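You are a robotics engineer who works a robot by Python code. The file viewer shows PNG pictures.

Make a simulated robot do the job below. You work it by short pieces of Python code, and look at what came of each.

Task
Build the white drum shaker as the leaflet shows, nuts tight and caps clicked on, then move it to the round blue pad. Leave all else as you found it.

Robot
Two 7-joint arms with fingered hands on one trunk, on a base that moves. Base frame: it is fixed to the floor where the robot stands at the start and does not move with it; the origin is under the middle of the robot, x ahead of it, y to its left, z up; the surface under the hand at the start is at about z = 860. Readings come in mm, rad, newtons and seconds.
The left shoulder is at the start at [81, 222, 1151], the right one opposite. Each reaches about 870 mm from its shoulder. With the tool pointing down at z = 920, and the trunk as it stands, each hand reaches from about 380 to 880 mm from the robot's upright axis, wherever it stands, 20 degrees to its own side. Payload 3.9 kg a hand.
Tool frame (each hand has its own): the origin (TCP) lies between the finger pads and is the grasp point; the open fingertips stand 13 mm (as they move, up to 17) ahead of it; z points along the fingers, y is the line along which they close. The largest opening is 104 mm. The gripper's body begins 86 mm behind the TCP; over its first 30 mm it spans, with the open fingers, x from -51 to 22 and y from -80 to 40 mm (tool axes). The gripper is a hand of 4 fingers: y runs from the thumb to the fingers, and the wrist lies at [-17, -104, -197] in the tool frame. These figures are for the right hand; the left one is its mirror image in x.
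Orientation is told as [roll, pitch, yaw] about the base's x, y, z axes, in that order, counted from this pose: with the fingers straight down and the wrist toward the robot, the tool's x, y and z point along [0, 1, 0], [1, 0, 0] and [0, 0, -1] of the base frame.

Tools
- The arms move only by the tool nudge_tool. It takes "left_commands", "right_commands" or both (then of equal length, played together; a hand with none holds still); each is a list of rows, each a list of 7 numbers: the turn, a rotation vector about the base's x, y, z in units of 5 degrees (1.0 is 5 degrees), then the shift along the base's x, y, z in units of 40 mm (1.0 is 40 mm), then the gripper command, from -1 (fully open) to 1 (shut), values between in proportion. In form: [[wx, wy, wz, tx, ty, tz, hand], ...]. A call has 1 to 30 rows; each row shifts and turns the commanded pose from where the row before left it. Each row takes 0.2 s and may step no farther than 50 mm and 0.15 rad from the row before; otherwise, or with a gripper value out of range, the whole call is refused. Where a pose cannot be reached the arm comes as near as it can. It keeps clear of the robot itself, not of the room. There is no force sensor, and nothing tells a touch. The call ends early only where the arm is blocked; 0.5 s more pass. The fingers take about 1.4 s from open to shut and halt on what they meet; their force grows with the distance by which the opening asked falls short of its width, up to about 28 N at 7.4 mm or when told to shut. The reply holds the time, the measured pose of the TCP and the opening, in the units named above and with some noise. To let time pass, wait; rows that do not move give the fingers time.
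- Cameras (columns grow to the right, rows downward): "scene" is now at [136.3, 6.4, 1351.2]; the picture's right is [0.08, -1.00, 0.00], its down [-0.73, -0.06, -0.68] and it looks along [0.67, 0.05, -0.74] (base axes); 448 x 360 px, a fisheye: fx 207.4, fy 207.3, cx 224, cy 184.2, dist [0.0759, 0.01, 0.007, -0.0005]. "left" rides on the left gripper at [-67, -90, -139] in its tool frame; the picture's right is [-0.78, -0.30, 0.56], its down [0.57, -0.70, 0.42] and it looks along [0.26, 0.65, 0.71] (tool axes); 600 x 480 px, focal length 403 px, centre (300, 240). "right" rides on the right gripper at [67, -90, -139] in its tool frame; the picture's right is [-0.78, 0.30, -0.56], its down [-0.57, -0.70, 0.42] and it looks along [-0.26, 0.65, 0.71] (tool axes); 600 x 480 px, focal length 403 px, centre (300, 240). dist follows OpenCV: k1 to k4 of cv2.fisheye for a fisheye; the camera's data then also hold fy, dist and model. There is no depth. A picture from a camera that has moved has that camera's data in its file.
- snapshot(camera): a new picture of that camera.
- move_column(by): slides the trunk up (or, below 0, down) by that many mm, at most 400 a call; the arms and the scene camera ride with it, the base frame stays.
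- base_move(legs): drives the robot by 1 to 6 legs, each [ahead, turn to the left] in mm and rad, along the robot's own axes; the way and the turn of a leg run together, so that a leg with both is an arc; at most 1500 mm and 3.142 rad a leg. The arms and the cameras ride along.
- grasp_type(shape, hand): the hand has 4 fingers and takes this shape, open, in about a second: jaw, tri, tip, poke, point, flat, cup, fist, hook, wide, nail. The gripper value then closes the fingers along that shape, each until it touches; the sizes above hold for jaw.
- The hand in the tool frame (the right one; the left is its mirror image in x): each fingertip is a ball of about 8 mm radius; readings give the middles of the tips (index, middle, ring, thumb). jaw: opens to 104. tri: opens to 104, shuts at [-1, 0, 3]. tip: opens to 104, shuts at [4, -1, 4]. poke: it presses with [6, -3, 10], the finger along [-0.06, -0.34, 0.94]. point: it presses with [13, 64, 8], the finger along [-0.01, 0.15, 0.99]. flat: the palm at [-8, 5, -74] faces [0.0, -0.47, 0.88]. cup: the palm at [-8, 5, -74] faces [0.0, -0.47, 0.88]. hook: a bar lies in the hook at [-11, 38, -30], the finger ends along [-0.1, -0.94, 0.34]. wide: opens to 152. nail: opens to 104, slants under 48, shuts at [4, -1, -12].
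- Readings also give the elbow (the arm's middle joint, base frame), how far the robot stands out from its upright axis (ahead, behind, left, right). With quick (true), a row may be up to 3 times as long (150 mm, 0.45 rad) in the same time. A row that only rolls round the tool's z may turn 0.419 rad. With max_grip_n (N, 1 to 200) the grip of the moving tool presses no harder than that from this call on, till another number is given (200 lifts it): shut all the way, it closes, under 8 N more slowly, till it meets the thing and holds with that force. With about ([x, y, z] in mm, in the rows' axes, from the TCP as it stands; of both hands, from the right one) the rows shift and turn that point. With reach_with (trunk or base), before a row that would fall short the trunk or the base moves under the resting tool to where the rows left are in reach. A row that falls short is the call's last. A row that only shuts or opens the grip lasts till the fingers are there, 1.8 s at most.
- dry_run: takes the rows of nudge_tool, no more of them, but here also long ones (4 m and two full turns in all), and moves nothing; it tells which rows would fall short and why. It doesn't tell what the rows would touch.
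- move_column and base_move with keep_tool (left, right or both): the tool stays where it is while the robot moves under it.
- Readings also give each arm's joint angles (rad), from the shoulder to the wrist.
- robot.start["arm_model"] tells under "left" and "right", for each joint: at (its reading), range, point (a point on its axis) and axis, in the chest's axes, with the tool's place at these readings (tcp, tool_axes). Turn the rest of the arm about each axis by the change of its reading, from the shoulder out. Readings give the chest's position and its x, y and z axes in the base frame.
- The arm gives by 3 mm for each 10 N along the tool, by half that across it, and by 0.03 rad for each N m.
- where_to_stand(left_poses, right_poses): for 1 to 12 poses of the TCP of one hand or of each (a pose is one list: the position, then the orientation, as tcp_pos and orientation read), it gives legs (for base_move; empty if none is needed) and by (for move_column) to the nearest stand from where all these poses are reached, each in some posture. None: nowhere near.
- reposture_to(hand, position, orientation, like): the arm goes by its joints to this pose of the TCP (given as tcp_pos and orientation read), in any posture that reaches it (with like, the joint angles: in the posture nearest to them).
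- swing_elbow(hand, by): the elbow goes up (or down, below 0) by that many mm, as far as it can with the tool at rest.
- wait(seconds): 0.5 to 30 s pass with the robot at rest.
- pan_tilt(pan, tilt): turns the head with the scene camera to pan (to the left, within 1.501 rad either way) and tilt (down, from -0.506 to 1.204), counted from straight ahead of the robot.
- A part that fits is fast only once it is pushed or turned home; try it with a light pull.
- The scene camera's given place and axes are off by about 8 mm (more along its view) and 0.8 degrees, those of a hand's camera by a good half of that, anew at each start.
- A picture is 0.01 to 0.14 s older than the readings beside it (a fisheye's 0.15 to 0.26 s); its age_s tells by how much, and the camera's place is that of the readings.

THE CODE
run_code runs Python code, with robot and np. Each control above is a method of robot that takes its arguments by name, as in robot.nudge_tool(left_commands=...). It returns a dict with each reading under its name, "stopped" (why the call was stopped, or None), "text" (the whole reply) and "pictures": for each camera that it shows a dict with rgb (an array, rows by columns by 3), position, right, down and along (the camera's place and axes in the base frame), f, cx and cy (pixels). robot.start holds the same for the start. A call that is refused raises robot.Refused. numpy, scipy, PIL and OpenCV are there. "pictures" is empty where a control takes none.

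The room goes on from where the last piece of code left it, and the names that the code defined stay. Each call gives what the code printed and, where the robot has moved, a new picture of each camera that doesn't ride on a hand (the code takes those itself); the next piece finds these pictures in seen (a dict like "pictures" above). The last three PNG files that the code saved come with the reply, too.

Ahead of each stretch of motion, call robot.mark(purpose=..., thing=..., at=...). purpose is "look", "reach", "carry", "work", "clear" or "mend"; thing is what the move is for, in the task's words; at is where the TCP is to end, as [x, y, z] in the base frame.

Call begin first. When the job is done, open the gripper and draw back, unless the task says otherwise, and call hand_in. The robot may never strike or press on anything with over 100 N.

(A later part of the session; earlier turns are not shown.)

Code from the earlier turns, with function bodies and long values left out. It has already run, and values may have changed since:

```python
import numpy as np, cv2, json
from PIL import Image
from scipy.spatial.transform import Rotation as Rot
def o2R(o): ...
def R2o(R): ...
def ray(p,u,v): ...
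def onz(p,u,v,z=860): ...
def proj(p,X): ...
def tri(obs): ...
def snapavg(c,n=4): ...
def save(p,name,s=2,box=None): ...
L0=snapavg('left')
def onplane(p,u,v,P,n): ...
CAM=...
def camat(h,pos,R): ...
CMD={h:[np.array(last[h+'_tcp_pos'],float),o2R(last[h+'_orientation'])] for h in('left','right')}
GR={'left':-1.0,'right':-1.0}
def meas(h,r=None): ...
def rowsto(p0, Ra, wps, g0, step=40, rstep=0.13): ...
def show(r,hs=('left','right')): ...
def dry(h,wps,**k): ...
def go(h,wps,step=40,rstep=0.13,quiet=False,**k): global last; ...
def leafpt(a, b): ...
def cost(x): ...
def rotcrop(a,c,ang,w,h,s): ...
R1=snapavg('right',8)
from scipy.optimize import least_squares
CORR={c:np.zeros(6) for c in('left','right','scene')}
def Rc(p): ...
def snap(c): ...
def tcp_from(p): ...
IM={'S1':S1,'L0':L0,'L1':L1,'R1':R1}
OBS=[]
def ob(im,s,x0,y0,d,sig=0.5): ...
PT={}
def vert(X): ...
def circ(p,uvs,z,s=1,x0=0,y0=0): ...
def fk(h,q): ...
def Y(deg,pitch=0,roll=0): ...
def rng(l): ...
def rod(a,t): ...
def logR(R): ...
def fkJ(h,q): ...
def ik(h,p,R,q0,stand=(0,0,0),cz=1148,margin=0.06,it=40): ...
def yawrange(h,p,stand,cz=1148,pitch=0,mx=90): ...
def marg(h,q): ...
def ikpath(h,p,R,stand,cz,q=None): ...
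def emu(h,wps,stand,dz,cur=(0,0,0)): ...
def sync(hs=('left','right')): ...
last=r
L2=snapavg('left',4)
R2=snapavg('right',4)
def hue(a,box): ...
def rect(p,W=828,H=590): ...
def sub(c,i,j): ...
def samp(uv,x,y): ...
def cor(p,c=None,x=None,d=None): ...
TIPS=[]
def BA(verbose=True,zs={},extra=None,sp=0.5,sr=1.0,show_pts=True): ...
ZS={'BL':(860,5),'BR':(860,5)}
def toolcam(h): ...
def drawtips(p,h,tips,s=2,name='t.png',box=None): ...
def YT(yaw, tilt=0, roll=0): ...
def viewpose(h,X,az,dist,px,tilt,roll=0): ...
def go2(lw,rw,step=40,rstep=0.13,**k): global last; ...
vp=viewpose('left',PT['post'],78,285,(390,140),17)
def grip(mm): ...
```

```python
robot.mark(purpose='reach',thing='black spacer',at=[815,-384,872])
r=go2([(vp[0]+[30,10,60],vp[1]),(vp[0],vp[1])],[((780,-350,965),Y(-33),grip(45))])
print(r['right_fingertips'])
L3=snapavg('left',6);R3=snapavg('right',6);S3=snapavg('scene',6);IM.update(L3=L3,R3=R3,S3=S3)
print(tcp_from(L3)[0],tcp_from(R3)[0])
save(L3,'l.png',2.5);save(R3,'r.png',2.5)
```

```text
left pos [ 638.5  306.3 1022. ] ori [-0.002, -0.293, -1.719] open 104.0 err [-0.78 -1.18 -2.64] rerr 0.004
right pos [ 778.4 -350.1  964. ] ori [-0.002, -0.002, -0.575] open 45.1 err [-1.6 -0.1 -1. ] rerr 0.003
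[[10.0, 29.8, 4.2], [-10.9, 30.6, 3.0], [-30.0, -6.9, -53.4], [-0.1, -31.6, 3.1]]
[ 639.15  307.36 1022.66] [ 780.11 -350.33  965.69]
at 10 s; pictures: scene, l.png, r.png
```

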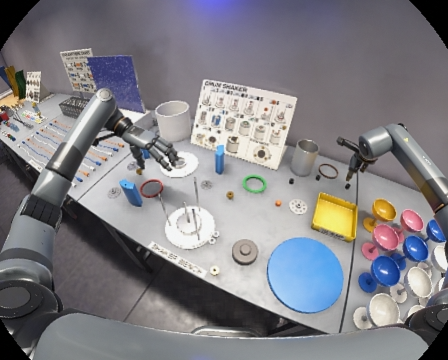

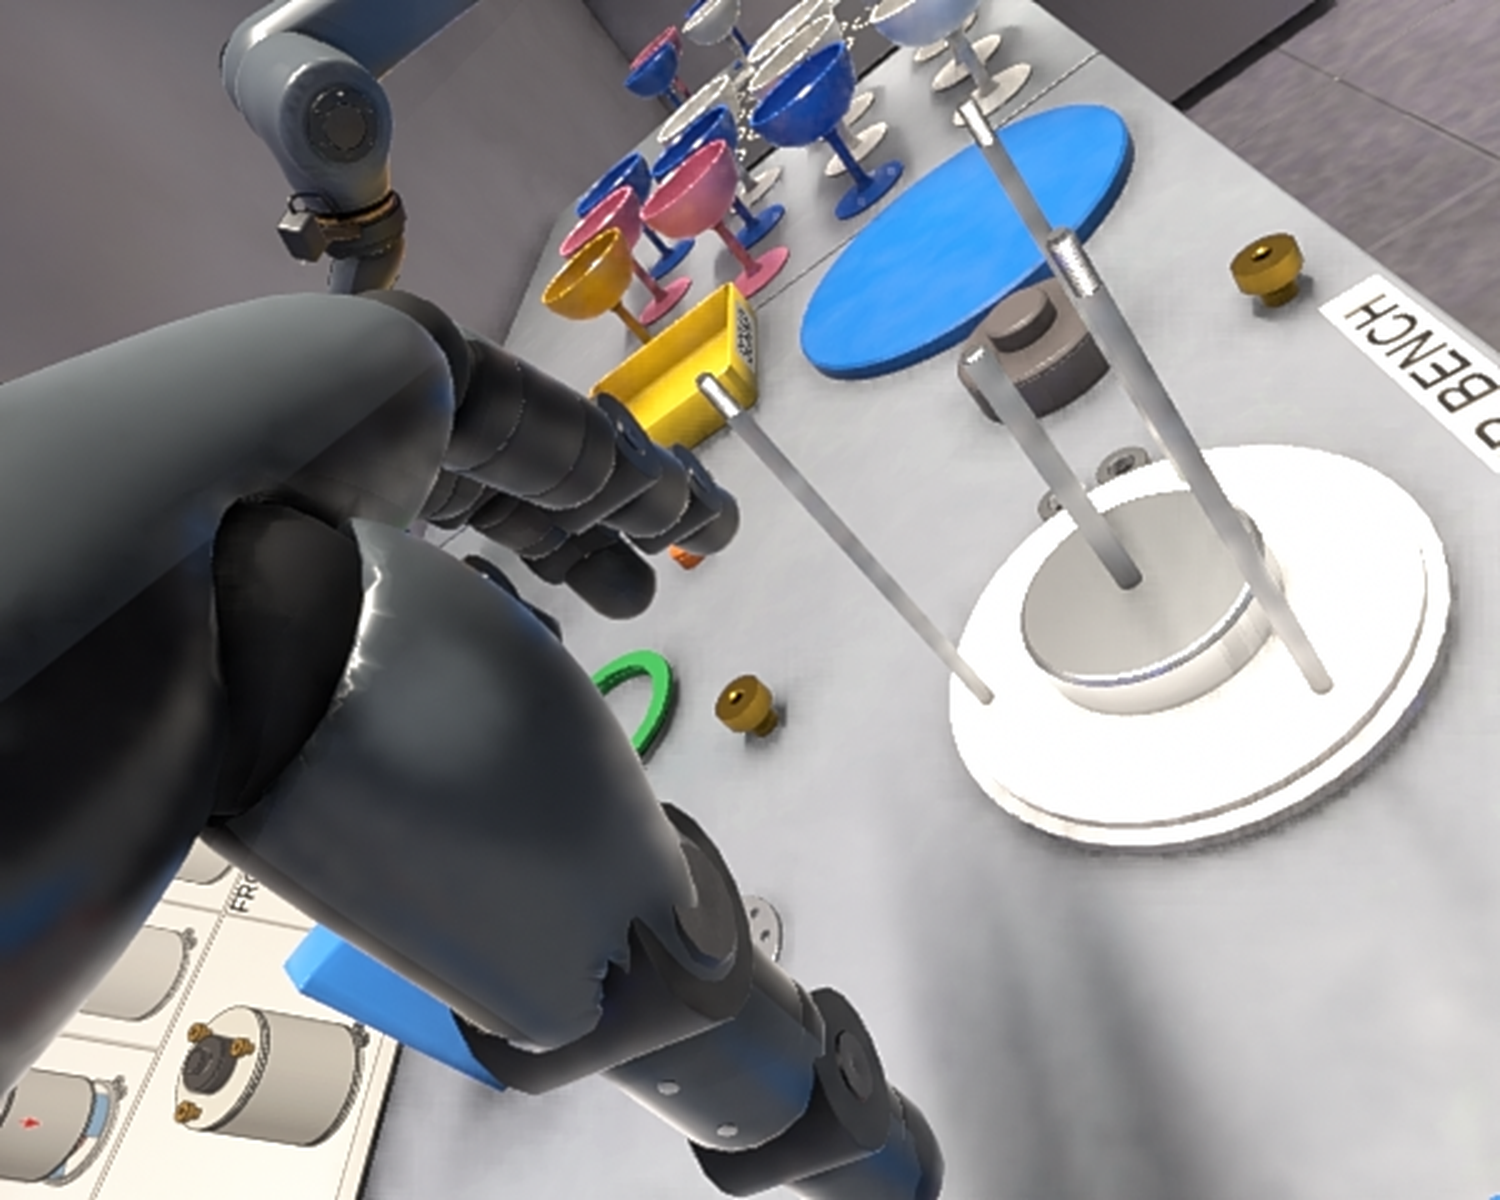

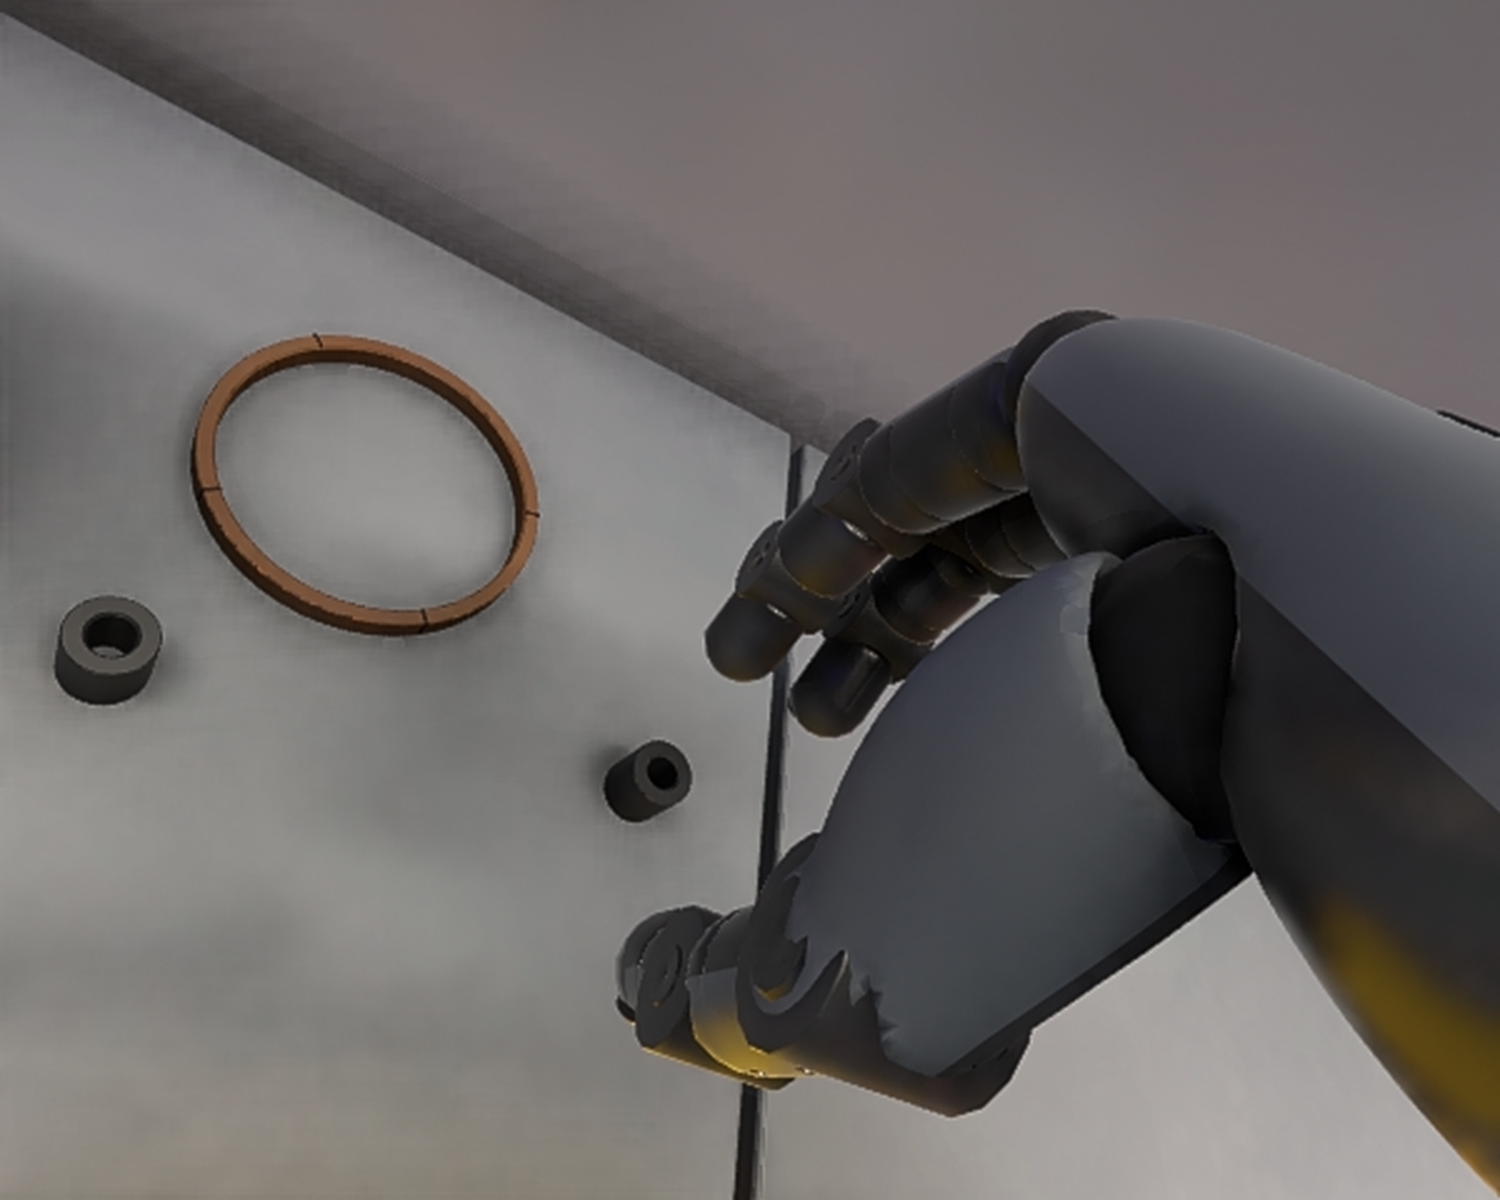

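```python
def zoom(p,pts,r=20,s=10,name='z.png',gamma=1,cols=4,marks=None):
    tiles=[];org=[]
    for u,v in pts:
        x0=int(round(u))-r;y0=int(round(v))-r;org.append((x0,y0))
        a=np.array(Image.fromarray(p['rgb']).crop((x0,y0,x0+2*r,y0+2*r)).resize((2*r*s,2*r*s),Image.BICUBIC))
        a=np.ascontiguousarray((255*(a/255.)**gamma).astype(np.uint8))
        for m in (marks if marks is not None else []):
            cv2.circle(a,(int((m[0]-x0)*s),int((m[1]-y0)*s)),2,(255,0,0),-1)
        tiles.append(a)
    cols=min(cols,len(tiles))
    while len(tiles)%cols:tiles.append(tiles[0]*0)
    Image.fromarray(np.vstack([np.hstack(tiles[i:i+cols]) for i in range(0,len(tiles),cols)])).save(name)
    print(name,org,'tile',2*r*s)
    def conv(x,y):
        i=int(y//(2*r*s))*cols+int(x//(2*r*s));return org[i][0]+(x%(2*r*s))/s,org[i][1]+(y%(2*r*s))/s
    return conv
cL3=zoom(L3,np.array([(712,392),(1065,255),(972,115),(980,365),(985,690),(1320,680),(1128,575),(745,700)])/2.5,name='a.png')
cL0=zoom(L0,np.array([(1077,292),(988,635),(1174,525),(1122,495),(1065,740),(1180,620),(1175,260),(941,340)])/2,name='b.png')
cR3=zoom(R3,np.array([(108,650),(648,780),(750,640),(838,695)])/2.5,r=30,s=8,name='c.png',gamma=0.5,cols=2)
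```

```text
a.png [(265, 137), (406, 82), (369, 26), (372, 126), (374, 256), (508, 252), (431, 210), (278, 260)] tile 400
b.png [(518, 126), (474, 298), (567, 242), (541, 228), (512, 350), (570, 290), (568, 110), (450, 150)] tile 400
c.png [(13, 230), (229, 282), (270, 226), (305, 248)] tile 480
at 10 s; pictures: a.png, b.png, c.png
```

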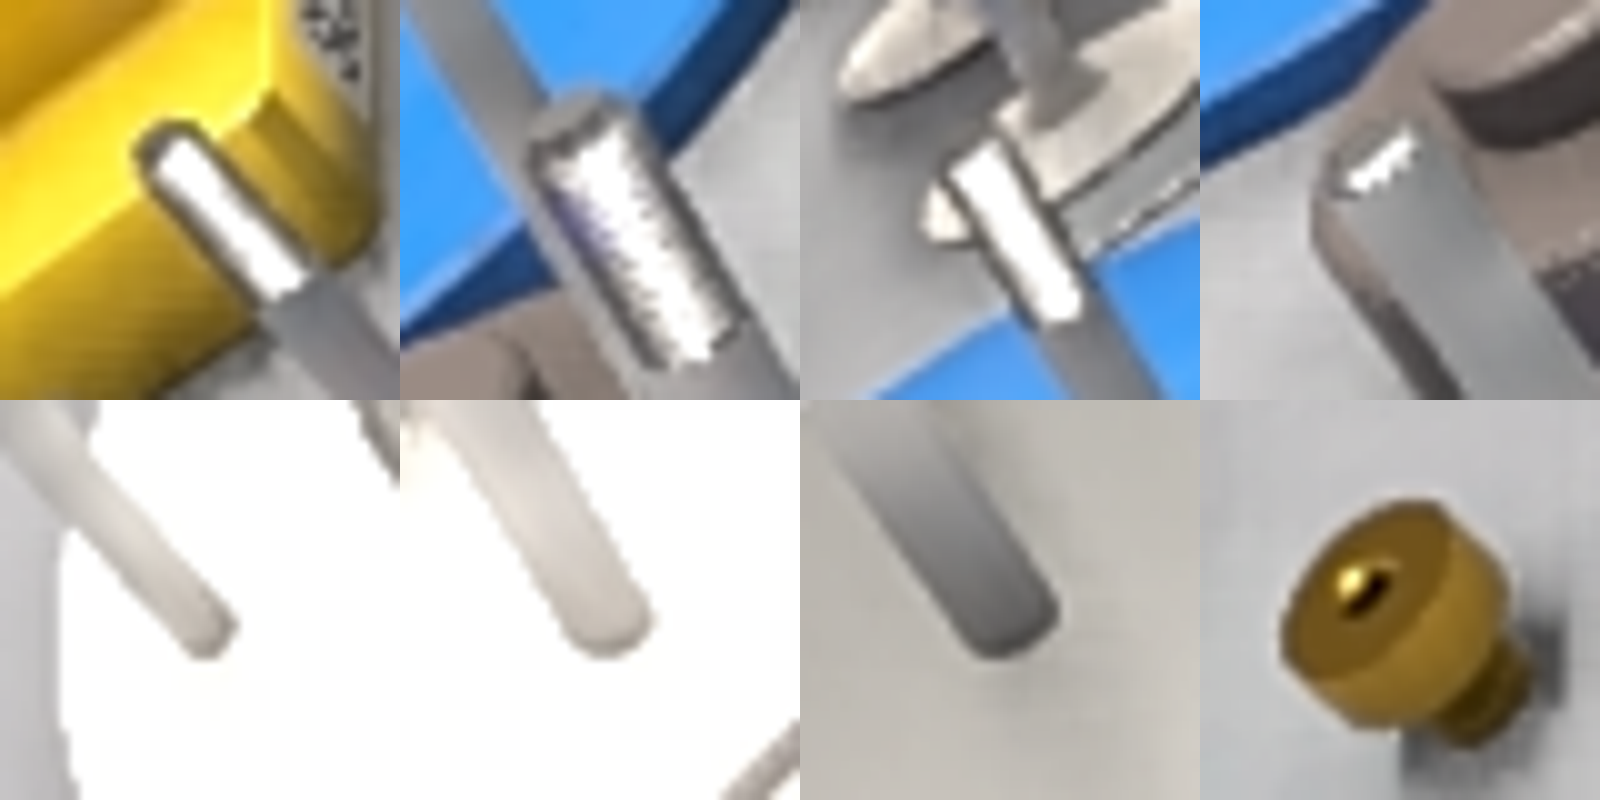

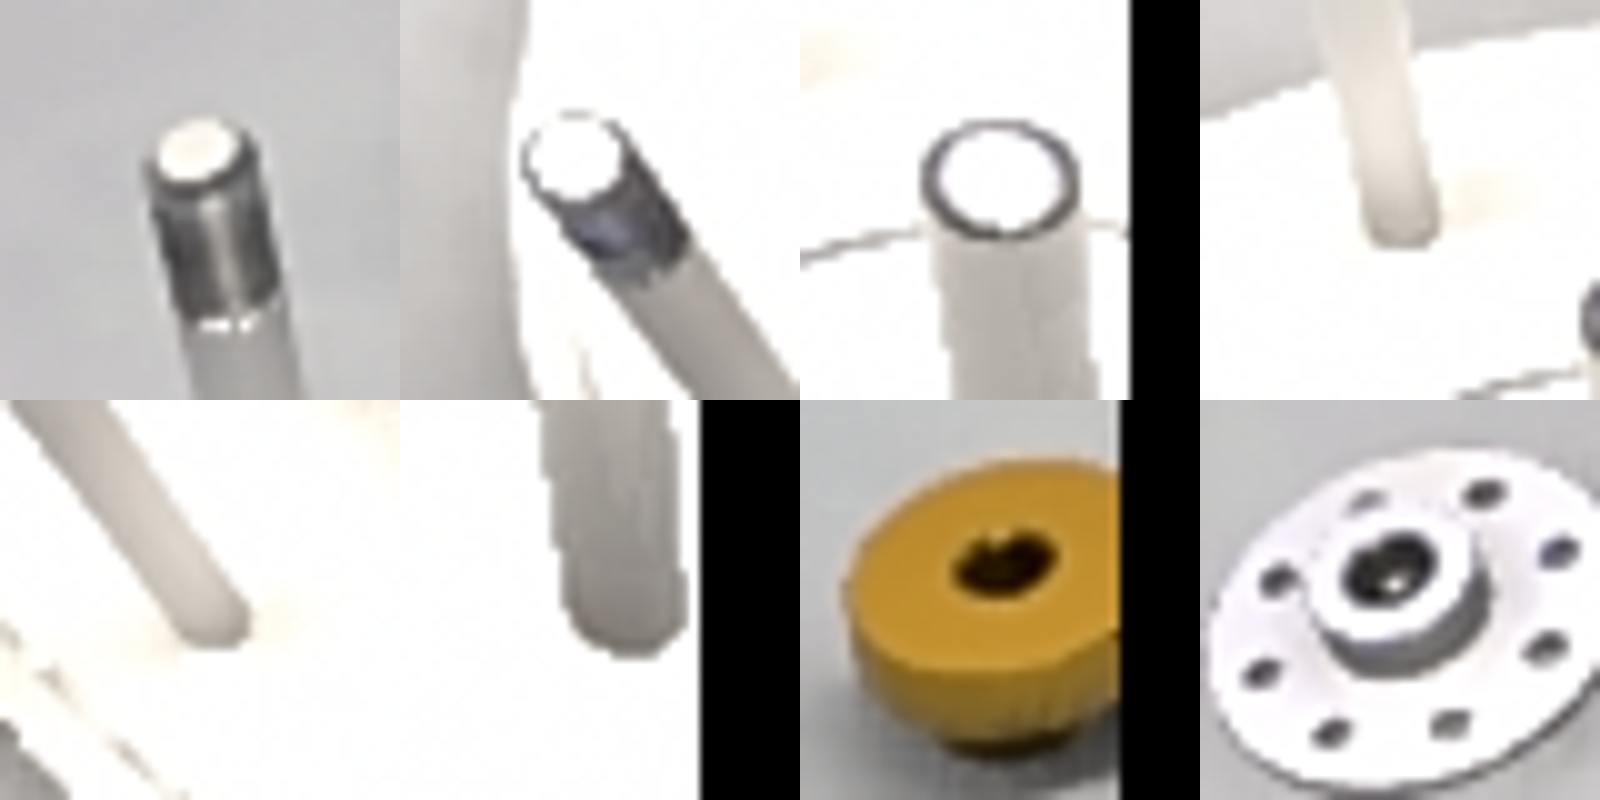

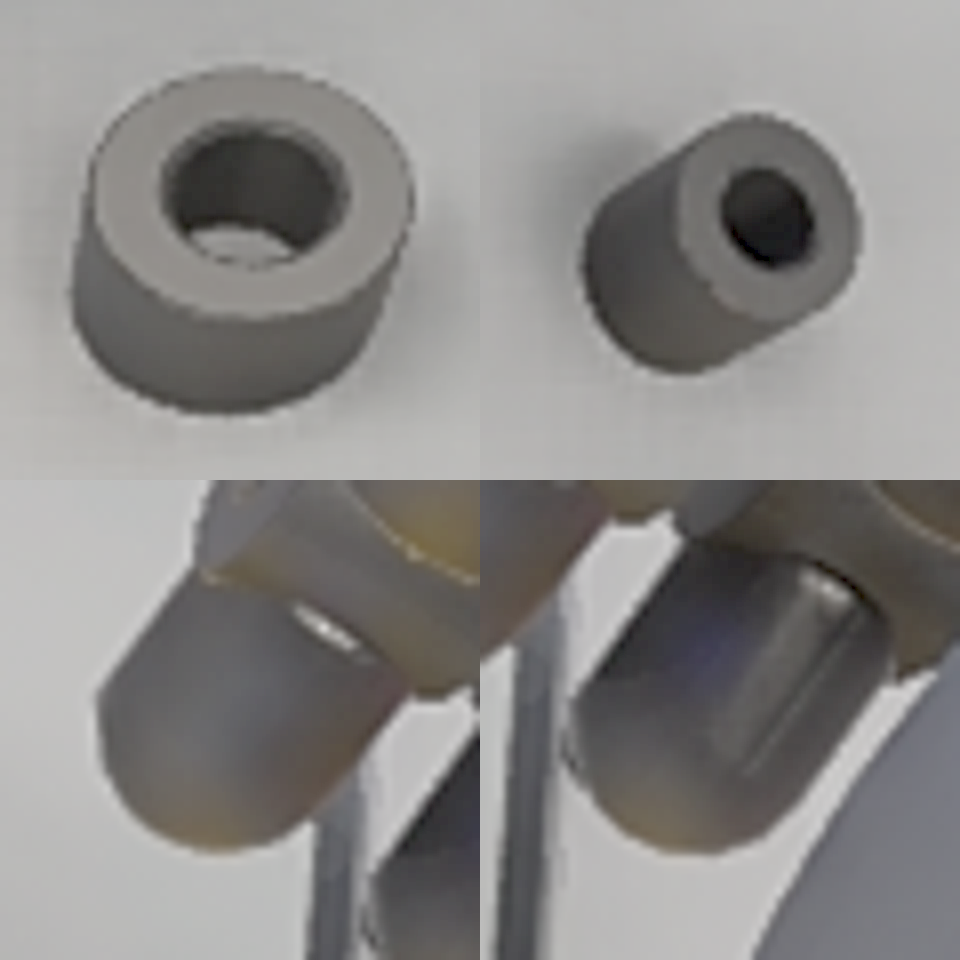

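```python
def setob(im,conv,d,sig=0.3):
    OBS[:]=[o for o in OBS if not(o[0]==im and o[1] in d)]
    for k,xy in d.items():OBS.append((im,k,*conv(*xy),sig))
setob('L3',cL3,dict(A=(162,142),B=(577,115),C=(968,140),post=(1366,143),Ab=(205,629),Bb=(606,620),postb=(1007,616),nut2=(1366,588)),0.4)
setob('L0',cL0,dict(A=(197,149),B=(575,156),post=(1000,178),Ab=(1401,220),Bb=(213,614),postb=(625,603),nut2=(1005,565),dS=(1389,570)),0.3)
setob('R3',cR3,dict(sp2=(254,192),sp3=(767,217)),0.3)
TIPS+= [('right',[9.8,30.3,3.8],*cR3(222,735),1.5),('right',[-10.8,30.6,3.5],*cR3(692,738),1.5)]
def vert(X):
    r=[]
    for a in('post','A','B','C'):
        if a in X and a+'b' in X: r+=list((X[a]-X[a+'b'])[:2]/0.15)
    r+=[(X['A'][2]-X['B'][2])/0.1,(X['A'][2]-X['C'][2])/0.1,(X['Ab'][2]-X['Bb'][2])/0.2,(X['Ab'][2]-X['Cb'][2])/0.2]
    r+=list(((X['A']+X['B']+X['C'])/3-X['post'])[:2]/0.15)
    r+=[(X['sp1'][2]-X['sp2'][2])/0.3,(X['sp1'][2]-X['sp3'][2])/0.3]
    return np.array(r)
BA(zs=ZS,extra=vert)
for k in'ABC':d=PT[k]-PT['post'];print(k,np.hypot(*d[:2]),np.degrees(np.arctan2(d[1],d[0])))
from scipy.ndimage import map_coordinates,gaussian_filter
def ring(c,r,ax=(0,0,1),a0=0,a1=360,n=48):
    ax=np.array(ax,float);ax/=np.linalg.norm(ax);e1=np.cross([0,1,0],ax);e1/=np.linalg.norm(e1);e2=np.cross(ax,e1)
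    t=np.radians(np.linspace(a0,a1,n,endpoint=False))[:,None];return np.array(c)+r*(np.cos(t)*e1+np.sin(t)*e2),-np.sin(t)*e1+np.cos(t)*e2
def sil(q,c0,c1,r,side,n=12):
    ax=np.array(c1,float)-c0;a=ax/np.linalg.norm(ax);v=q['position']-c0;v=v-a*(v@a);D=np.linalg.norm(v);v/=D;w=np.cross(a,v);k=r/D
    o=r*(k*v+side*np.sqrt(1-k*k)*w);return c0+o+np.linspace(0.05,0.95,n)[:,None]*ax,np.tile(a,(n,1))
def azto(q,c): d=q['position']-c;return np.degrees(np.arctan2(d[1],d[0]))
def efit(model,x0,free,search=(3,2,1.2),prior=None,minedge=3,masks=None):
    # model(x) -> list of (picture, pts, tangents)
    x=np.array(x0,float);G={}
    for rg in search:
        E=[]
        for p,P,T in model(x):
            q=cor(p)
            if id(p) not in G:G[id(p)]=[gaussian_filter(255*(p['rgb'][...,k]/255.)**0.8,0.6) for k in range(3)]
            uv=proj(q,P);t=proj(q,P+0.1*T)-uv;t/=np.linalg.norm(t,axis=1)[:,None];nn=np.c_[-t[:,1],t[:,0]]
            s=np.arange(-rg-.5,rg+.51,0.125);pos=uv[:,None,:]+s[None,:,None]*nn[:,None,:]-0.5
            I=np.stack([np.mean([map_coordinates(g,[pos[...,1]+o*t[:,1:2],pos[...,0]+o*t[:,0:1]],order=3,mode='nearest',prefilter=False) for o in(-1,0,1)],0) for g in G[id(p)]],-1)
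            gr=np.linalg.norm(I[:,8:]-I[:,:-8],axis=-1)/np.sqrt(3);sc=s[4:-4];j=gr.argmax(1)
            ok=(gr.max(1)>minedge)&(j>0)&(j<len(sc)-1)&(uv[:,0]>2)&(uv[:,1]>2)&(uv[:,0]<p['rgb'].shape[1]-2)&(uv[:,1]<p['rgb'].shape[0]-2)
            if 'mask' in p: ok&=~p['mask'][np.clip(uv[:,1].astype(int),0,479),np.clip(uv[:,0].astype(int),0,599)]
            E.append((q,uv+sc[j][:,None]*nn,nn,ok))
        def f(y):
            z=x.copy();z[free]=y
            r=[(((proj(q,P)-e)*nn).sum(1))[ok] for (p,P,T),(q,e,nn,ok) in zip(model(z),E)]
            if prior:r.append(prior(z))
            return np.concatenate(r)
        s_=least_squares(f,x[free],loss='cauchy',f_scale=0.4);x[free]=s_.x
    res=f(x[free]);print('  fit n',len(res),'inl',int((np.abs(res)<0.5).sum()),'med %.2f'%np.median(np.abs(res)))
    return x
def overlay(p,prims,name='o.png',box=None,s=None,gamma=1,pad=12,size=900,ret=False):
    q=cor(p);uv=[proj(q,P) for pp,P,T in prims if pp is p];A=np.vstack(uv)
    if box is None:box=(int(A[:,0].min())-pad,int(A[:,1].min())-pad,int(A[:,0].max())+pad,int(A[:,1].max())+pad)
    s=s or max(1,int(size/max(box[2]-box[0],box[3]-box[1])))
    a=np.array(Image.fromarray(p['rgb']).crop(box).resize(((box[2]-box[0])*s,(box[3]-box[1])*s),Image.BICUBIC));a=np.ascontiguousarray((255*(a/255.)**gamma).astype(np.uint8))
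    for u,v in A:cv2.circle(a,(int(round((u-box[0])*s-.5)),int(round((v-box[1])*s-.5))),1 if s<6 else 2,(255,0,255),-1)
    if ret:return a
    Image.fromarray(a).save(name);print(name,box,s)
def cylm(p,c,r,h,rh=None,ax=(0,0,1),bottom=True):
    q=cor(p);c=np.array(c,float);a=np.array(ax,float)/np.linalg.norm(ax);b=c-h*a;az=azto(q,c)
    o=[(p,*ring(c,r,a))]
    if rh:o.append((p,*ring(c,rh,a,n=24)))
    if bottom:o+=[(p,*ring(b,r,a,az-80,az+80,24)),(p,*sil(q,b,c,r,1,8)),(p,*sil(q,b,c,r,-1,8))]
    return o
def side(*arrs,name='o.png'):
    H=max(a.shape[0] for a in arrs);Image.fromarray(np.hstack([np.pad(a,((0,H-a.shape[0]),(0,6),(0,0))) for a in arrs])).save(name)
ov=[]
for k in('sp2','sp3'):
    m=lambda x:cylm(R3,x[:3],x[3],x[4],x[5])
    x=efit(m,[*PT[k],9,16,4.8],[0,1,3,4,5]);print(k,x);ov.append(overlay(R3,m(x),gamma=.5,size=600,ret=True))
side(*ov)
```

```text
rms 0.5473147544270192 prior 38.917297154637744
left [ 0.16  4.45  7.18 -0.04  6.55  1.76] sd [0.5  0.51 0.76 1.51 1.35 1.11]
right [ 1.93  0.3   3.84 -4.28 -1.12 -0.81] sd [0.65 0.61 0.93 2.23 2.37 1.6 ]
scene [ -2.85  -0.14 -15.62   4.37   8.58   7.98] sd [2.27 1.97 1.8  2.78 3.06 2.18]
  S1 [ 0.14  0.06  0.07 -0.21  0.32  0.05]
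  L0 [ 0.01  0.48  0.09 -0.53 -0.54 -0.66]
  L1 [ 0.67 -0.21  0.88  0.43  0.93  0.5 ]
  R1 [-0.04  0.1   0.43 -0.79 -0.1  -0.24]
  L2 [-0.22  0.28 -0.63 -0.43  0.24  0.18]
  R2 [ 0.26 -0.28 -0.43  0.78  0.28  0.16]
  S2 [-0.18 -0.07 -0.15  0.28 -0.18  0.07]
  L3 [-0.32 -0.16 -0.21  0.32 -0.28  0.03]
  R3 [-0.18 -0.07 -0.03  0.07 -0.19  0.05]
A [ 602.31  171.85 1031.48] sd [0.48 0.49 0.75] []
Ab [602.28 171.89 875.49] sd [0.48 0.51 0.97] []
B [ 529.5  250.7 1031.5] sd [0.51 0.49 0.75] [('S2', [-1.4, -2.2])]
BL [987.34 314.46 860.9 ] sd [1.63 0.79 2.18] []
BR [860.88 -88.7  861.53] sd [2.38 0.82 2.46] [('S2', [-1.2, 0.4])]
Bb [529.47 250.68 875.48] sd [0.52 0.5  0.97] []
C [ 497.46  148.41 1031.48] sd [0.63 0.74 0.75] []
Cb [497.46 148.42 875.48] sd [0.64 0.75 0.99] []
TL [1128.12  268.04 1125.81] sd [5.98 1.08 3.04] []
TR [ 999.73 -132.06 1126.79] sd [28.99  4.88 10.42] []
b3 [830.25 136.63 960.72] sd [0.81 0.55 1.  ] []
dL [ 681.25 -164.63  873.82] sd [1.39 0.86 2.26] []
dS [737.02 177.15 867.94] sd [2.84 0.85 3.79] []
lh1 [890.48 298.56 864.86] sd [8.77 1.61 7.56] []
lh2 [782.38 276.81 867.03] sd [5.52 1.11 6.19] []
nut2 [685.36  81.44 882.84] sd [0.58 0.58 0.94] []
org [683.32 -90.58 874.01] sd [1.3  0.68 2.15] []
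post [543.05 190.34 992.32] sd [0.5  0.51 0.81] []
postb [543.12 190.32 893.89] sd [0.51 0.52 0.98] []
sp1 [ 799.07 -145.79  877.38] sd [1.59 0.79 1.9 ] []
sp2 [ 841.06 -261.53  877.36] sd [1.17 0.75 1.9 ] []
sp3 [ 811.89 -388.68  877.39] sd [1.02 1.43 1.91] []
A 62.07473463886782 -17.32723052753841
B 61.86195724428523 102.64984674048577
C 61.936342546121395 -137.39211261880976
  fit n 109 inl 97 med 0.17
sp2 [ 841.1  -261.64  877.36    8.96   17.44    5.14]
  fit n 108 inl 104 med 0.07
sp3 [ 811.85 -388.9   877.39    8.92   16.77    4.48]
at 10 s; pictures: o.png
```

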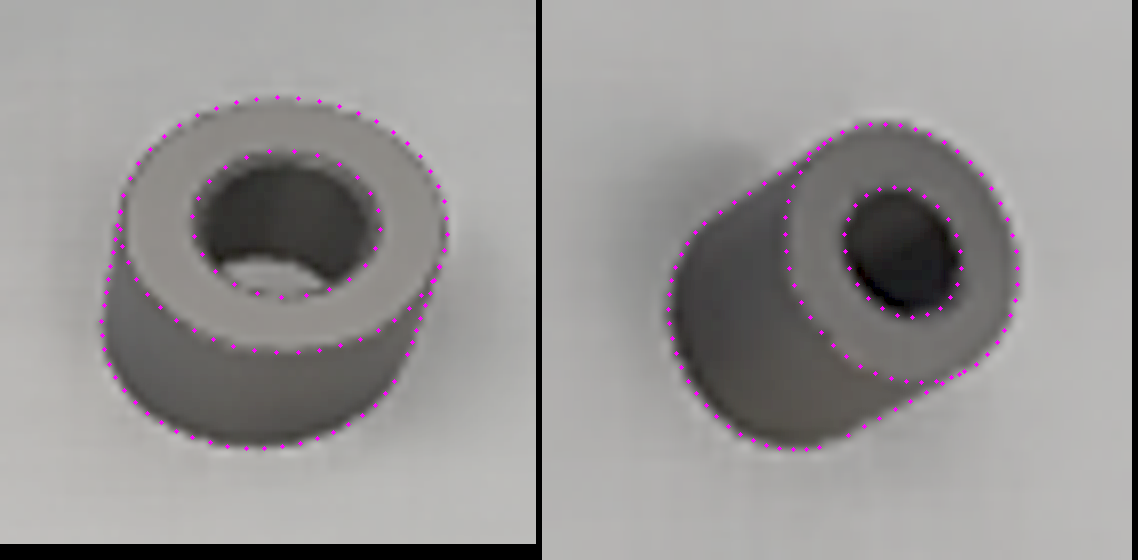

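```python
Rg=Y(-33);sp=PT['sp3']
tgt=np.array([sp[0],sp[1],874.5])-Rg@np.array([-1,1,0])
r=go('right',[(tgt+[-3,3,45],Rg,grip(36)),(tgt+[0,0,22],Rg)],step=25)
R4=snapavg('right',6);IM['R4']=R4;print(tcp_from(R4)[0],r['right_fingertips'])
m=lambda x:cylm(R4,x[:3],8.95,17,x[3])
x=efit(m,[*sp,4.6],[0,1,3]);print(x)
save(R4,'r.png',2);overlay(R4,m(x),gamma=.5)
```

```text
right pos [ 809.5 -387.8  896.2] ori [-0.002, -0.002, -0.575] open 34.6 err [-2.1  -0.51 -0.3 ] rerr 0.003
[ 810.04 -388.56  896.23] [[9.4, 26.5, 4.4], [-11.2, 26.1, 4.0], [-30.0, -6.9, -53.4], [-0.1, -26.1, 3.0]]
  fit n 104 inl 80 med 0.18
[ 810.76 -389.76  877.39    4.93]
o.png (232, 298, 307, 368) 12
at 11 s; pictures: scene, r.png, o.png
```

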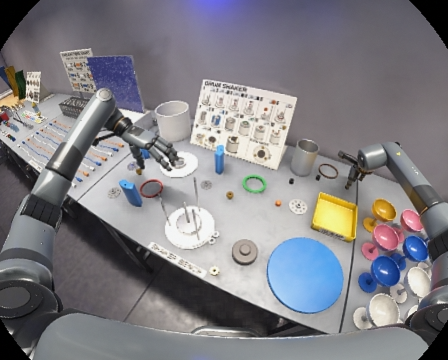

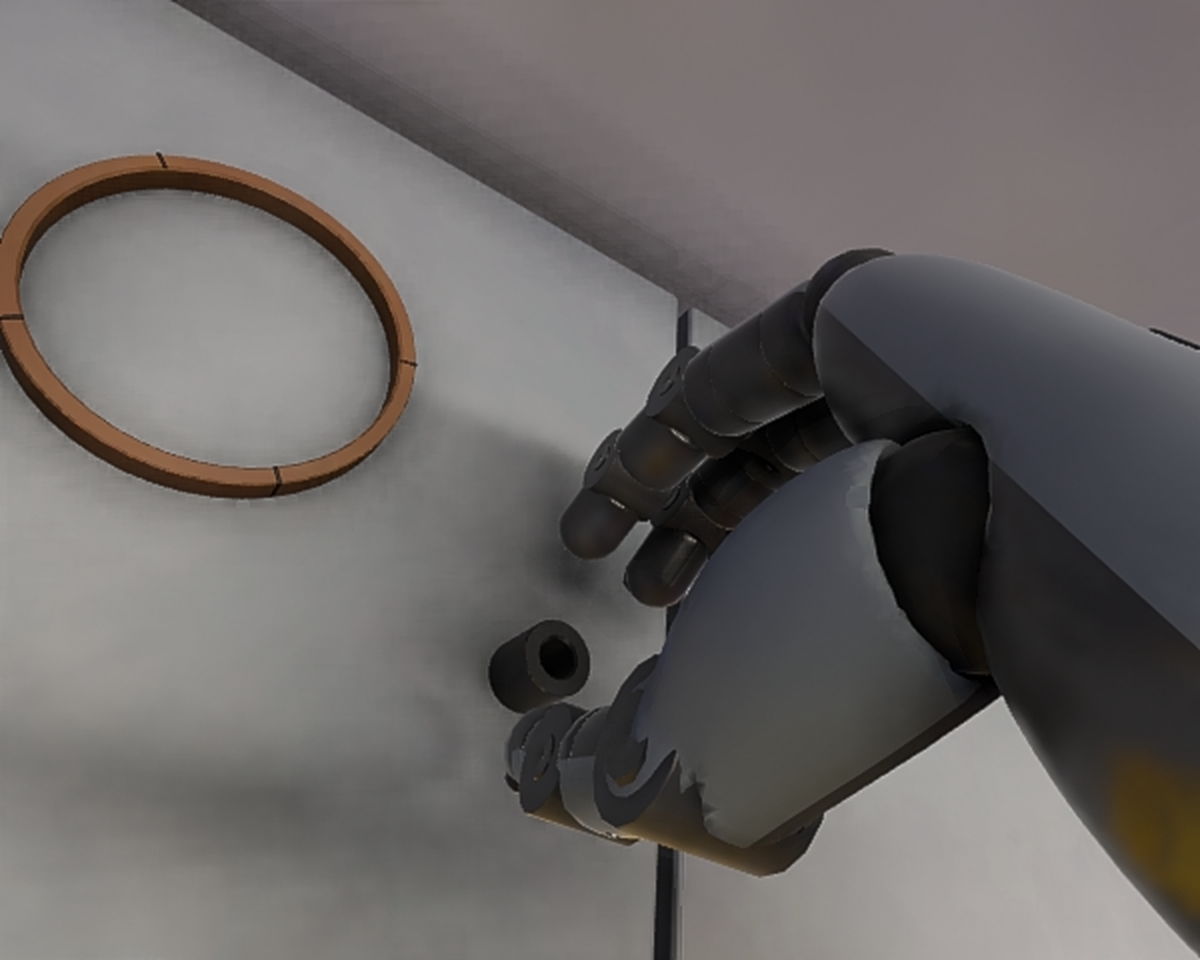

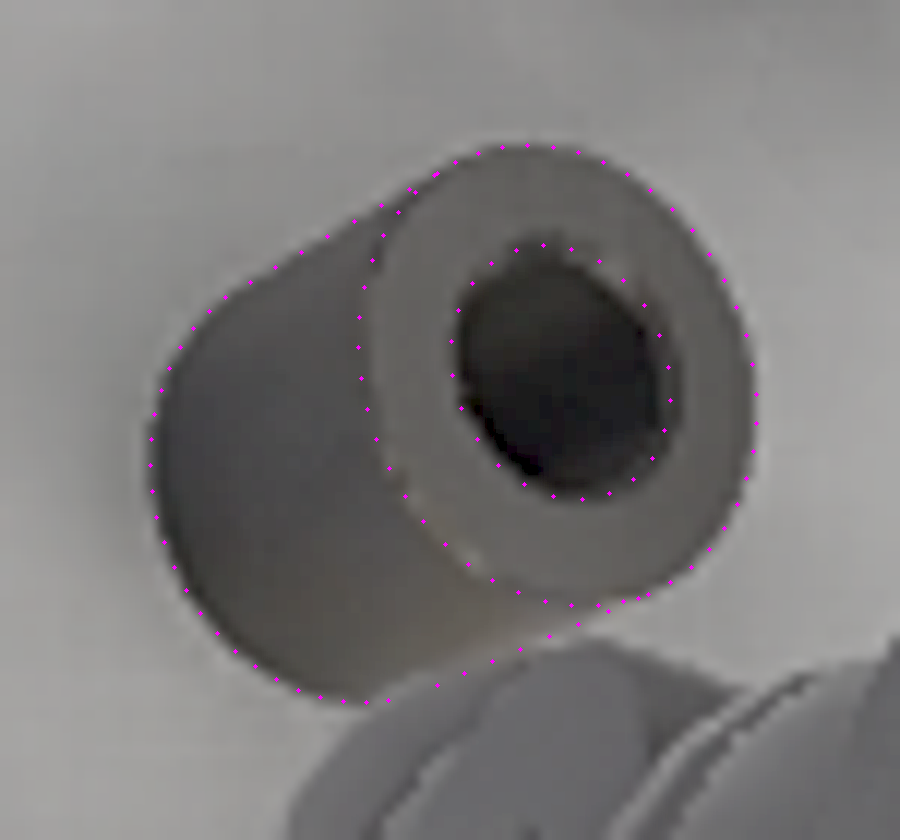

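```python
ob('R4',12,232,298,dict(sp3=(562,372)),0.3)
r=go('right',[(CMD['right'][0]+[0.3,0.2,-21.7],None,grip(32),11),(None,None,1.0)],max_grip_n=8)
R5=snapavg('right',6);IM['R5']=R5;print(tcp_from(R5)[0],r['right_fingertips'])
save(R5,'r.png',2);zoom(R5,[(300,315)],r=60,s=8,gamma=.5)
```

```text
right pos [ 810.4 -387.5  874.8] ori [-0.002, -0.002, -0.575] open 6.7 err [-1.5  -0.41  0.  ] rerr 0.003
[ 810.65 -388.    875.46] [[7.5, 9.9, 5.2], [-11.1, 11.5, 4.2], [-30.0, -6.9, -53.4], [-0.6, -16.4, 3.0]]
z.png [(240, 255)] tile 960
at 13 s; pictures: scene, r.png, z.png
```

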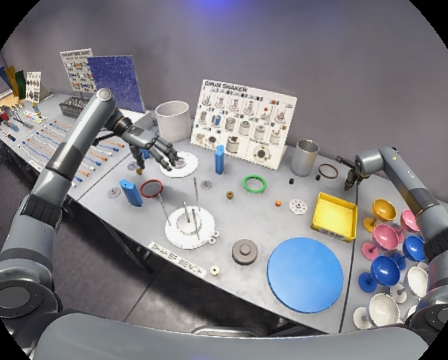

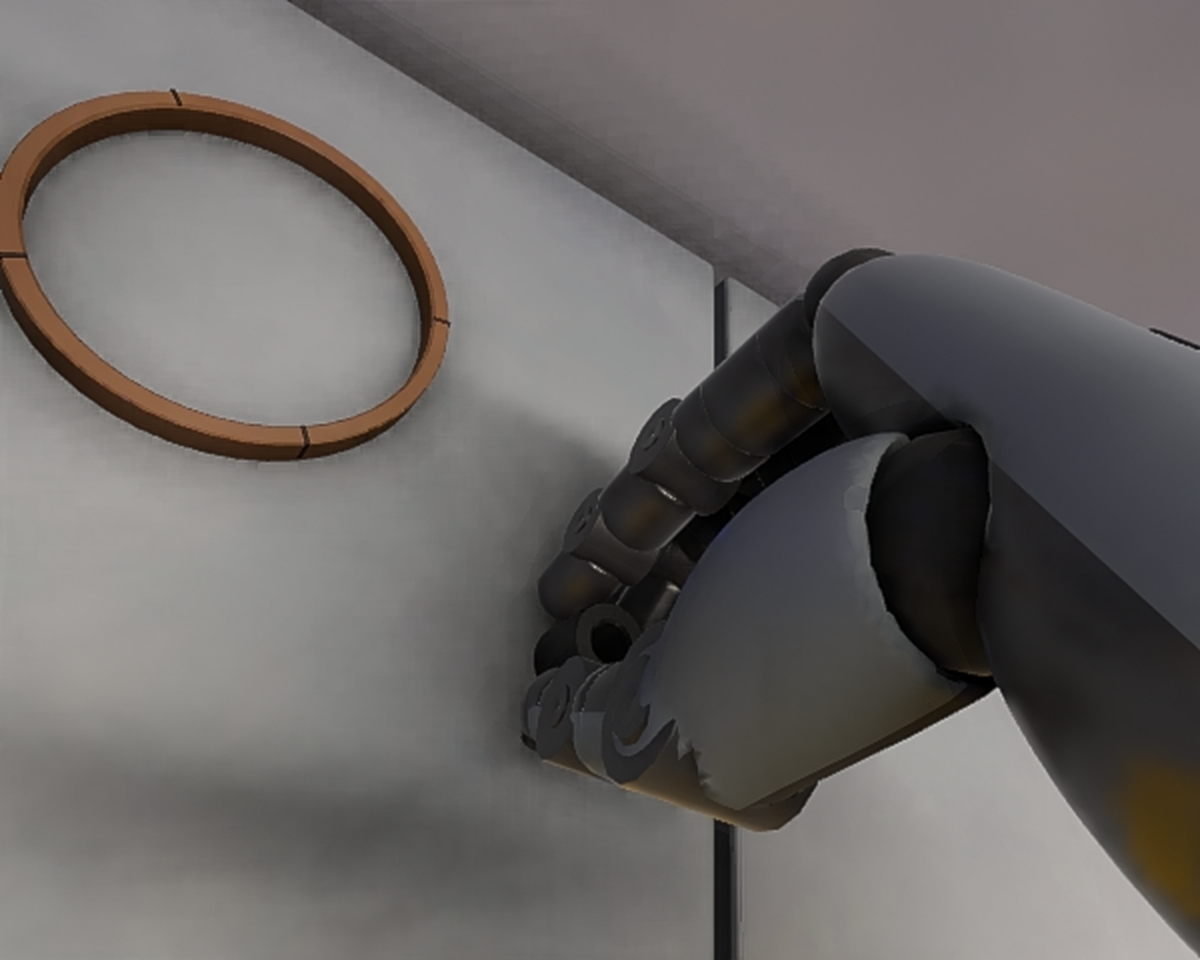

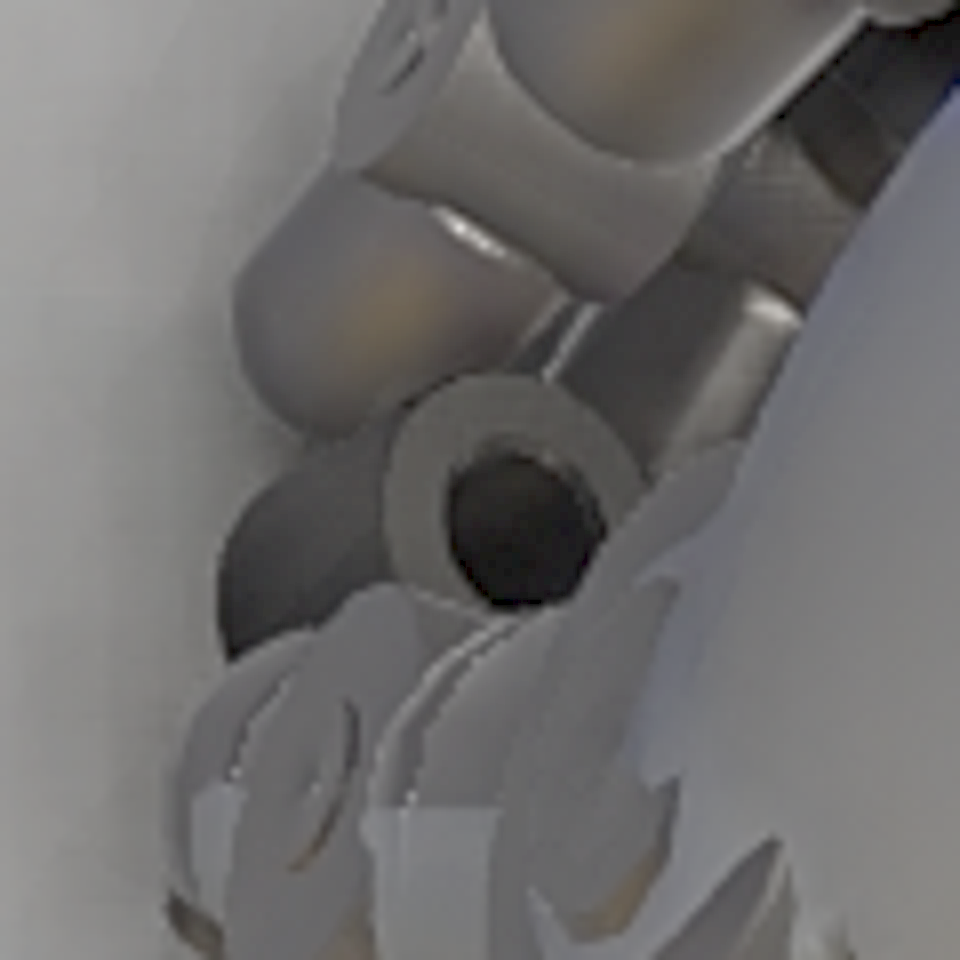

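```python
post=PT['post'].copy();Rp=Y(-26)
robot.mark(purpose='carry',thing='black spacer',at=[post[0],post[1],995])
p0=CMD['right'][0]
r=go('right',[(p0+[0,0,25],None,None,13),(p0+[-25,45,105],None),((640,-20,1065),Y(-28)),((560,155,1065),Rp),((post[0]+1,post[1]+2,1050),Rp,None,20)],step=45)
R6=snapavg('right',6);L6=snapavg('left',6);IM.update(R6=R6,L6=L6);print(tcp_from(R6)[0],tcp_from(L6)[0],r['right_fingertips'],r['right_joint angles'])
save(R6,'r.png',2);save(L6,'l.png',2)
```

```text
right pos [ 544.3  192.4 1049.5] ori [-0.002, -0.003, -0.456] open 7.8 err [ 0.25  0.06 -0.5 ] rerr 0.004
[ 544.56  190.72 1049.76] [ 639.51  307.14 1022.92] [[8.4, 8.7, 4.2], [-11.1, 11.5, 4.2], [-29.9, -4.8, -63.5], [-0.2, -14.5, 2.7]] [1.826, 0.257, -1.408, 1.417, -1.892, 1.763, -1.108]
at 18 s; pictures: scene, r.png, l.png
```

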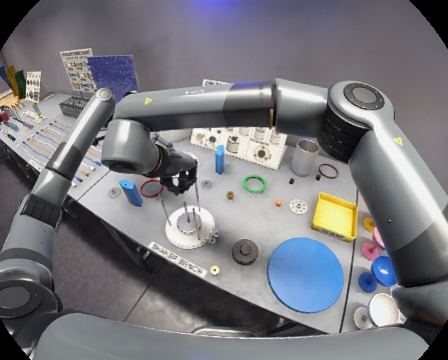

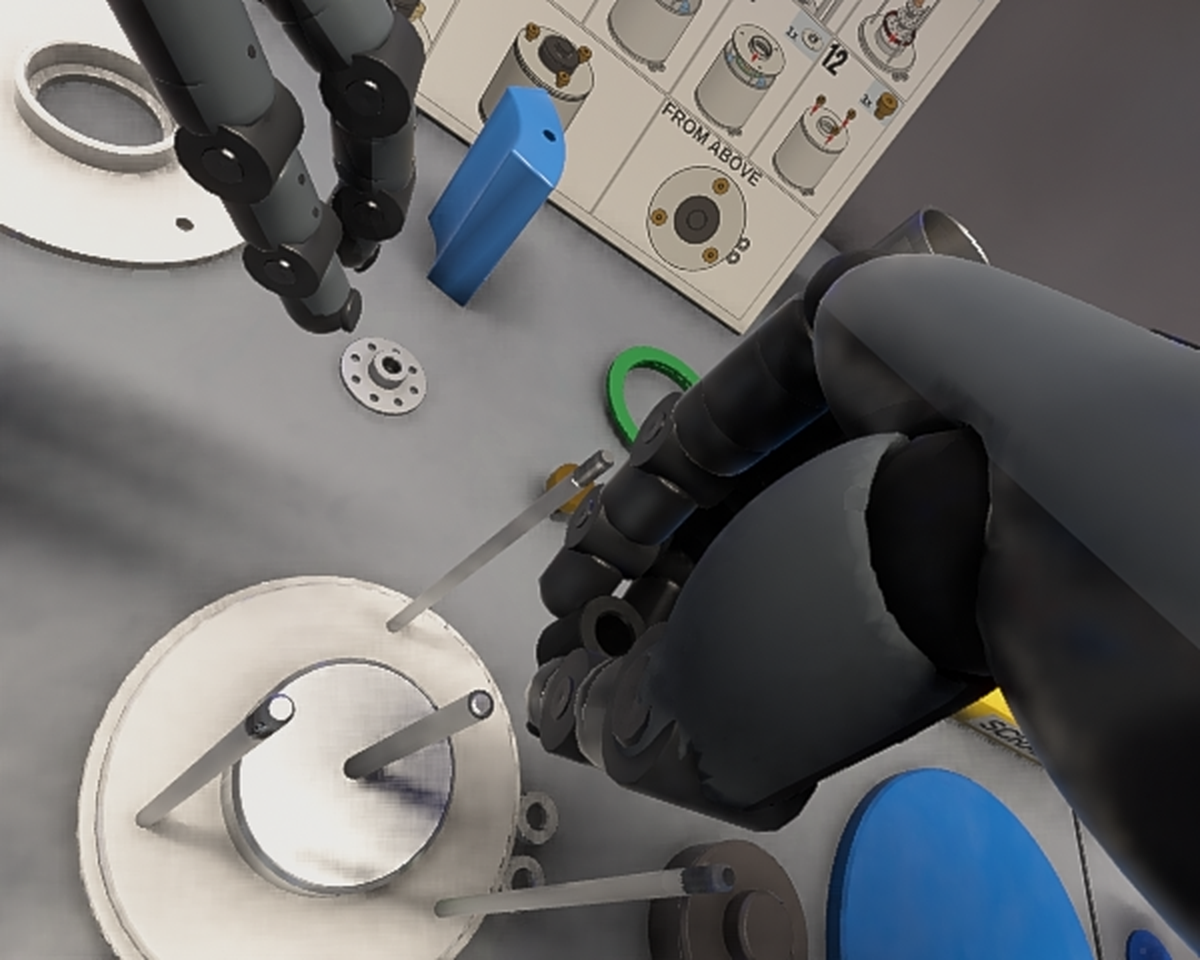

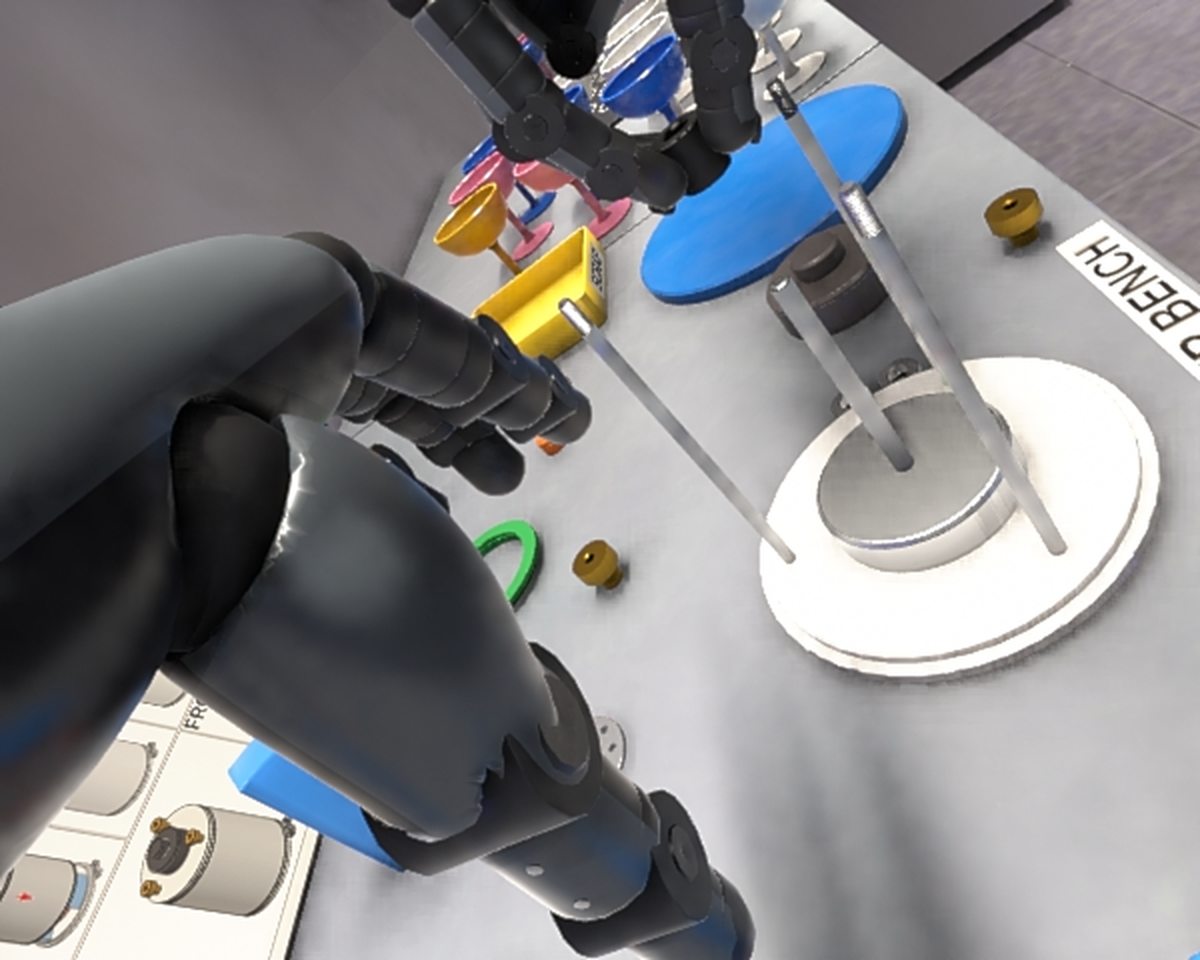

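```python
cR6=zoom(R6,np.array([(600,463),(278,710),(718,878),(480,704),(396,625),(148,820),(445,907),(356,768),(391,366),(549,135),(184,223),(742,333)])/2,r=16,s=12,name='a.png')
zoom(R6,[(300,315)],r=45,s=10,gamma=.5,name='b.png');zoom(L6,[(320,70)],r=75,s=7,gamma=.5,name='c.png')
```

```text
a.png [(284, 216), (123, 339), (343, 423), (224, 336), (182, 296), (58, 394), (206, 438), (162, 368), (180, 167), (258, 52), (76, 96), (355, 150)] tile 384
b.png [(255, 270)] tile 900
c.png [(245, -5)] tile 1050
at 18 s; pictures: a.png, b.png, c.png
```

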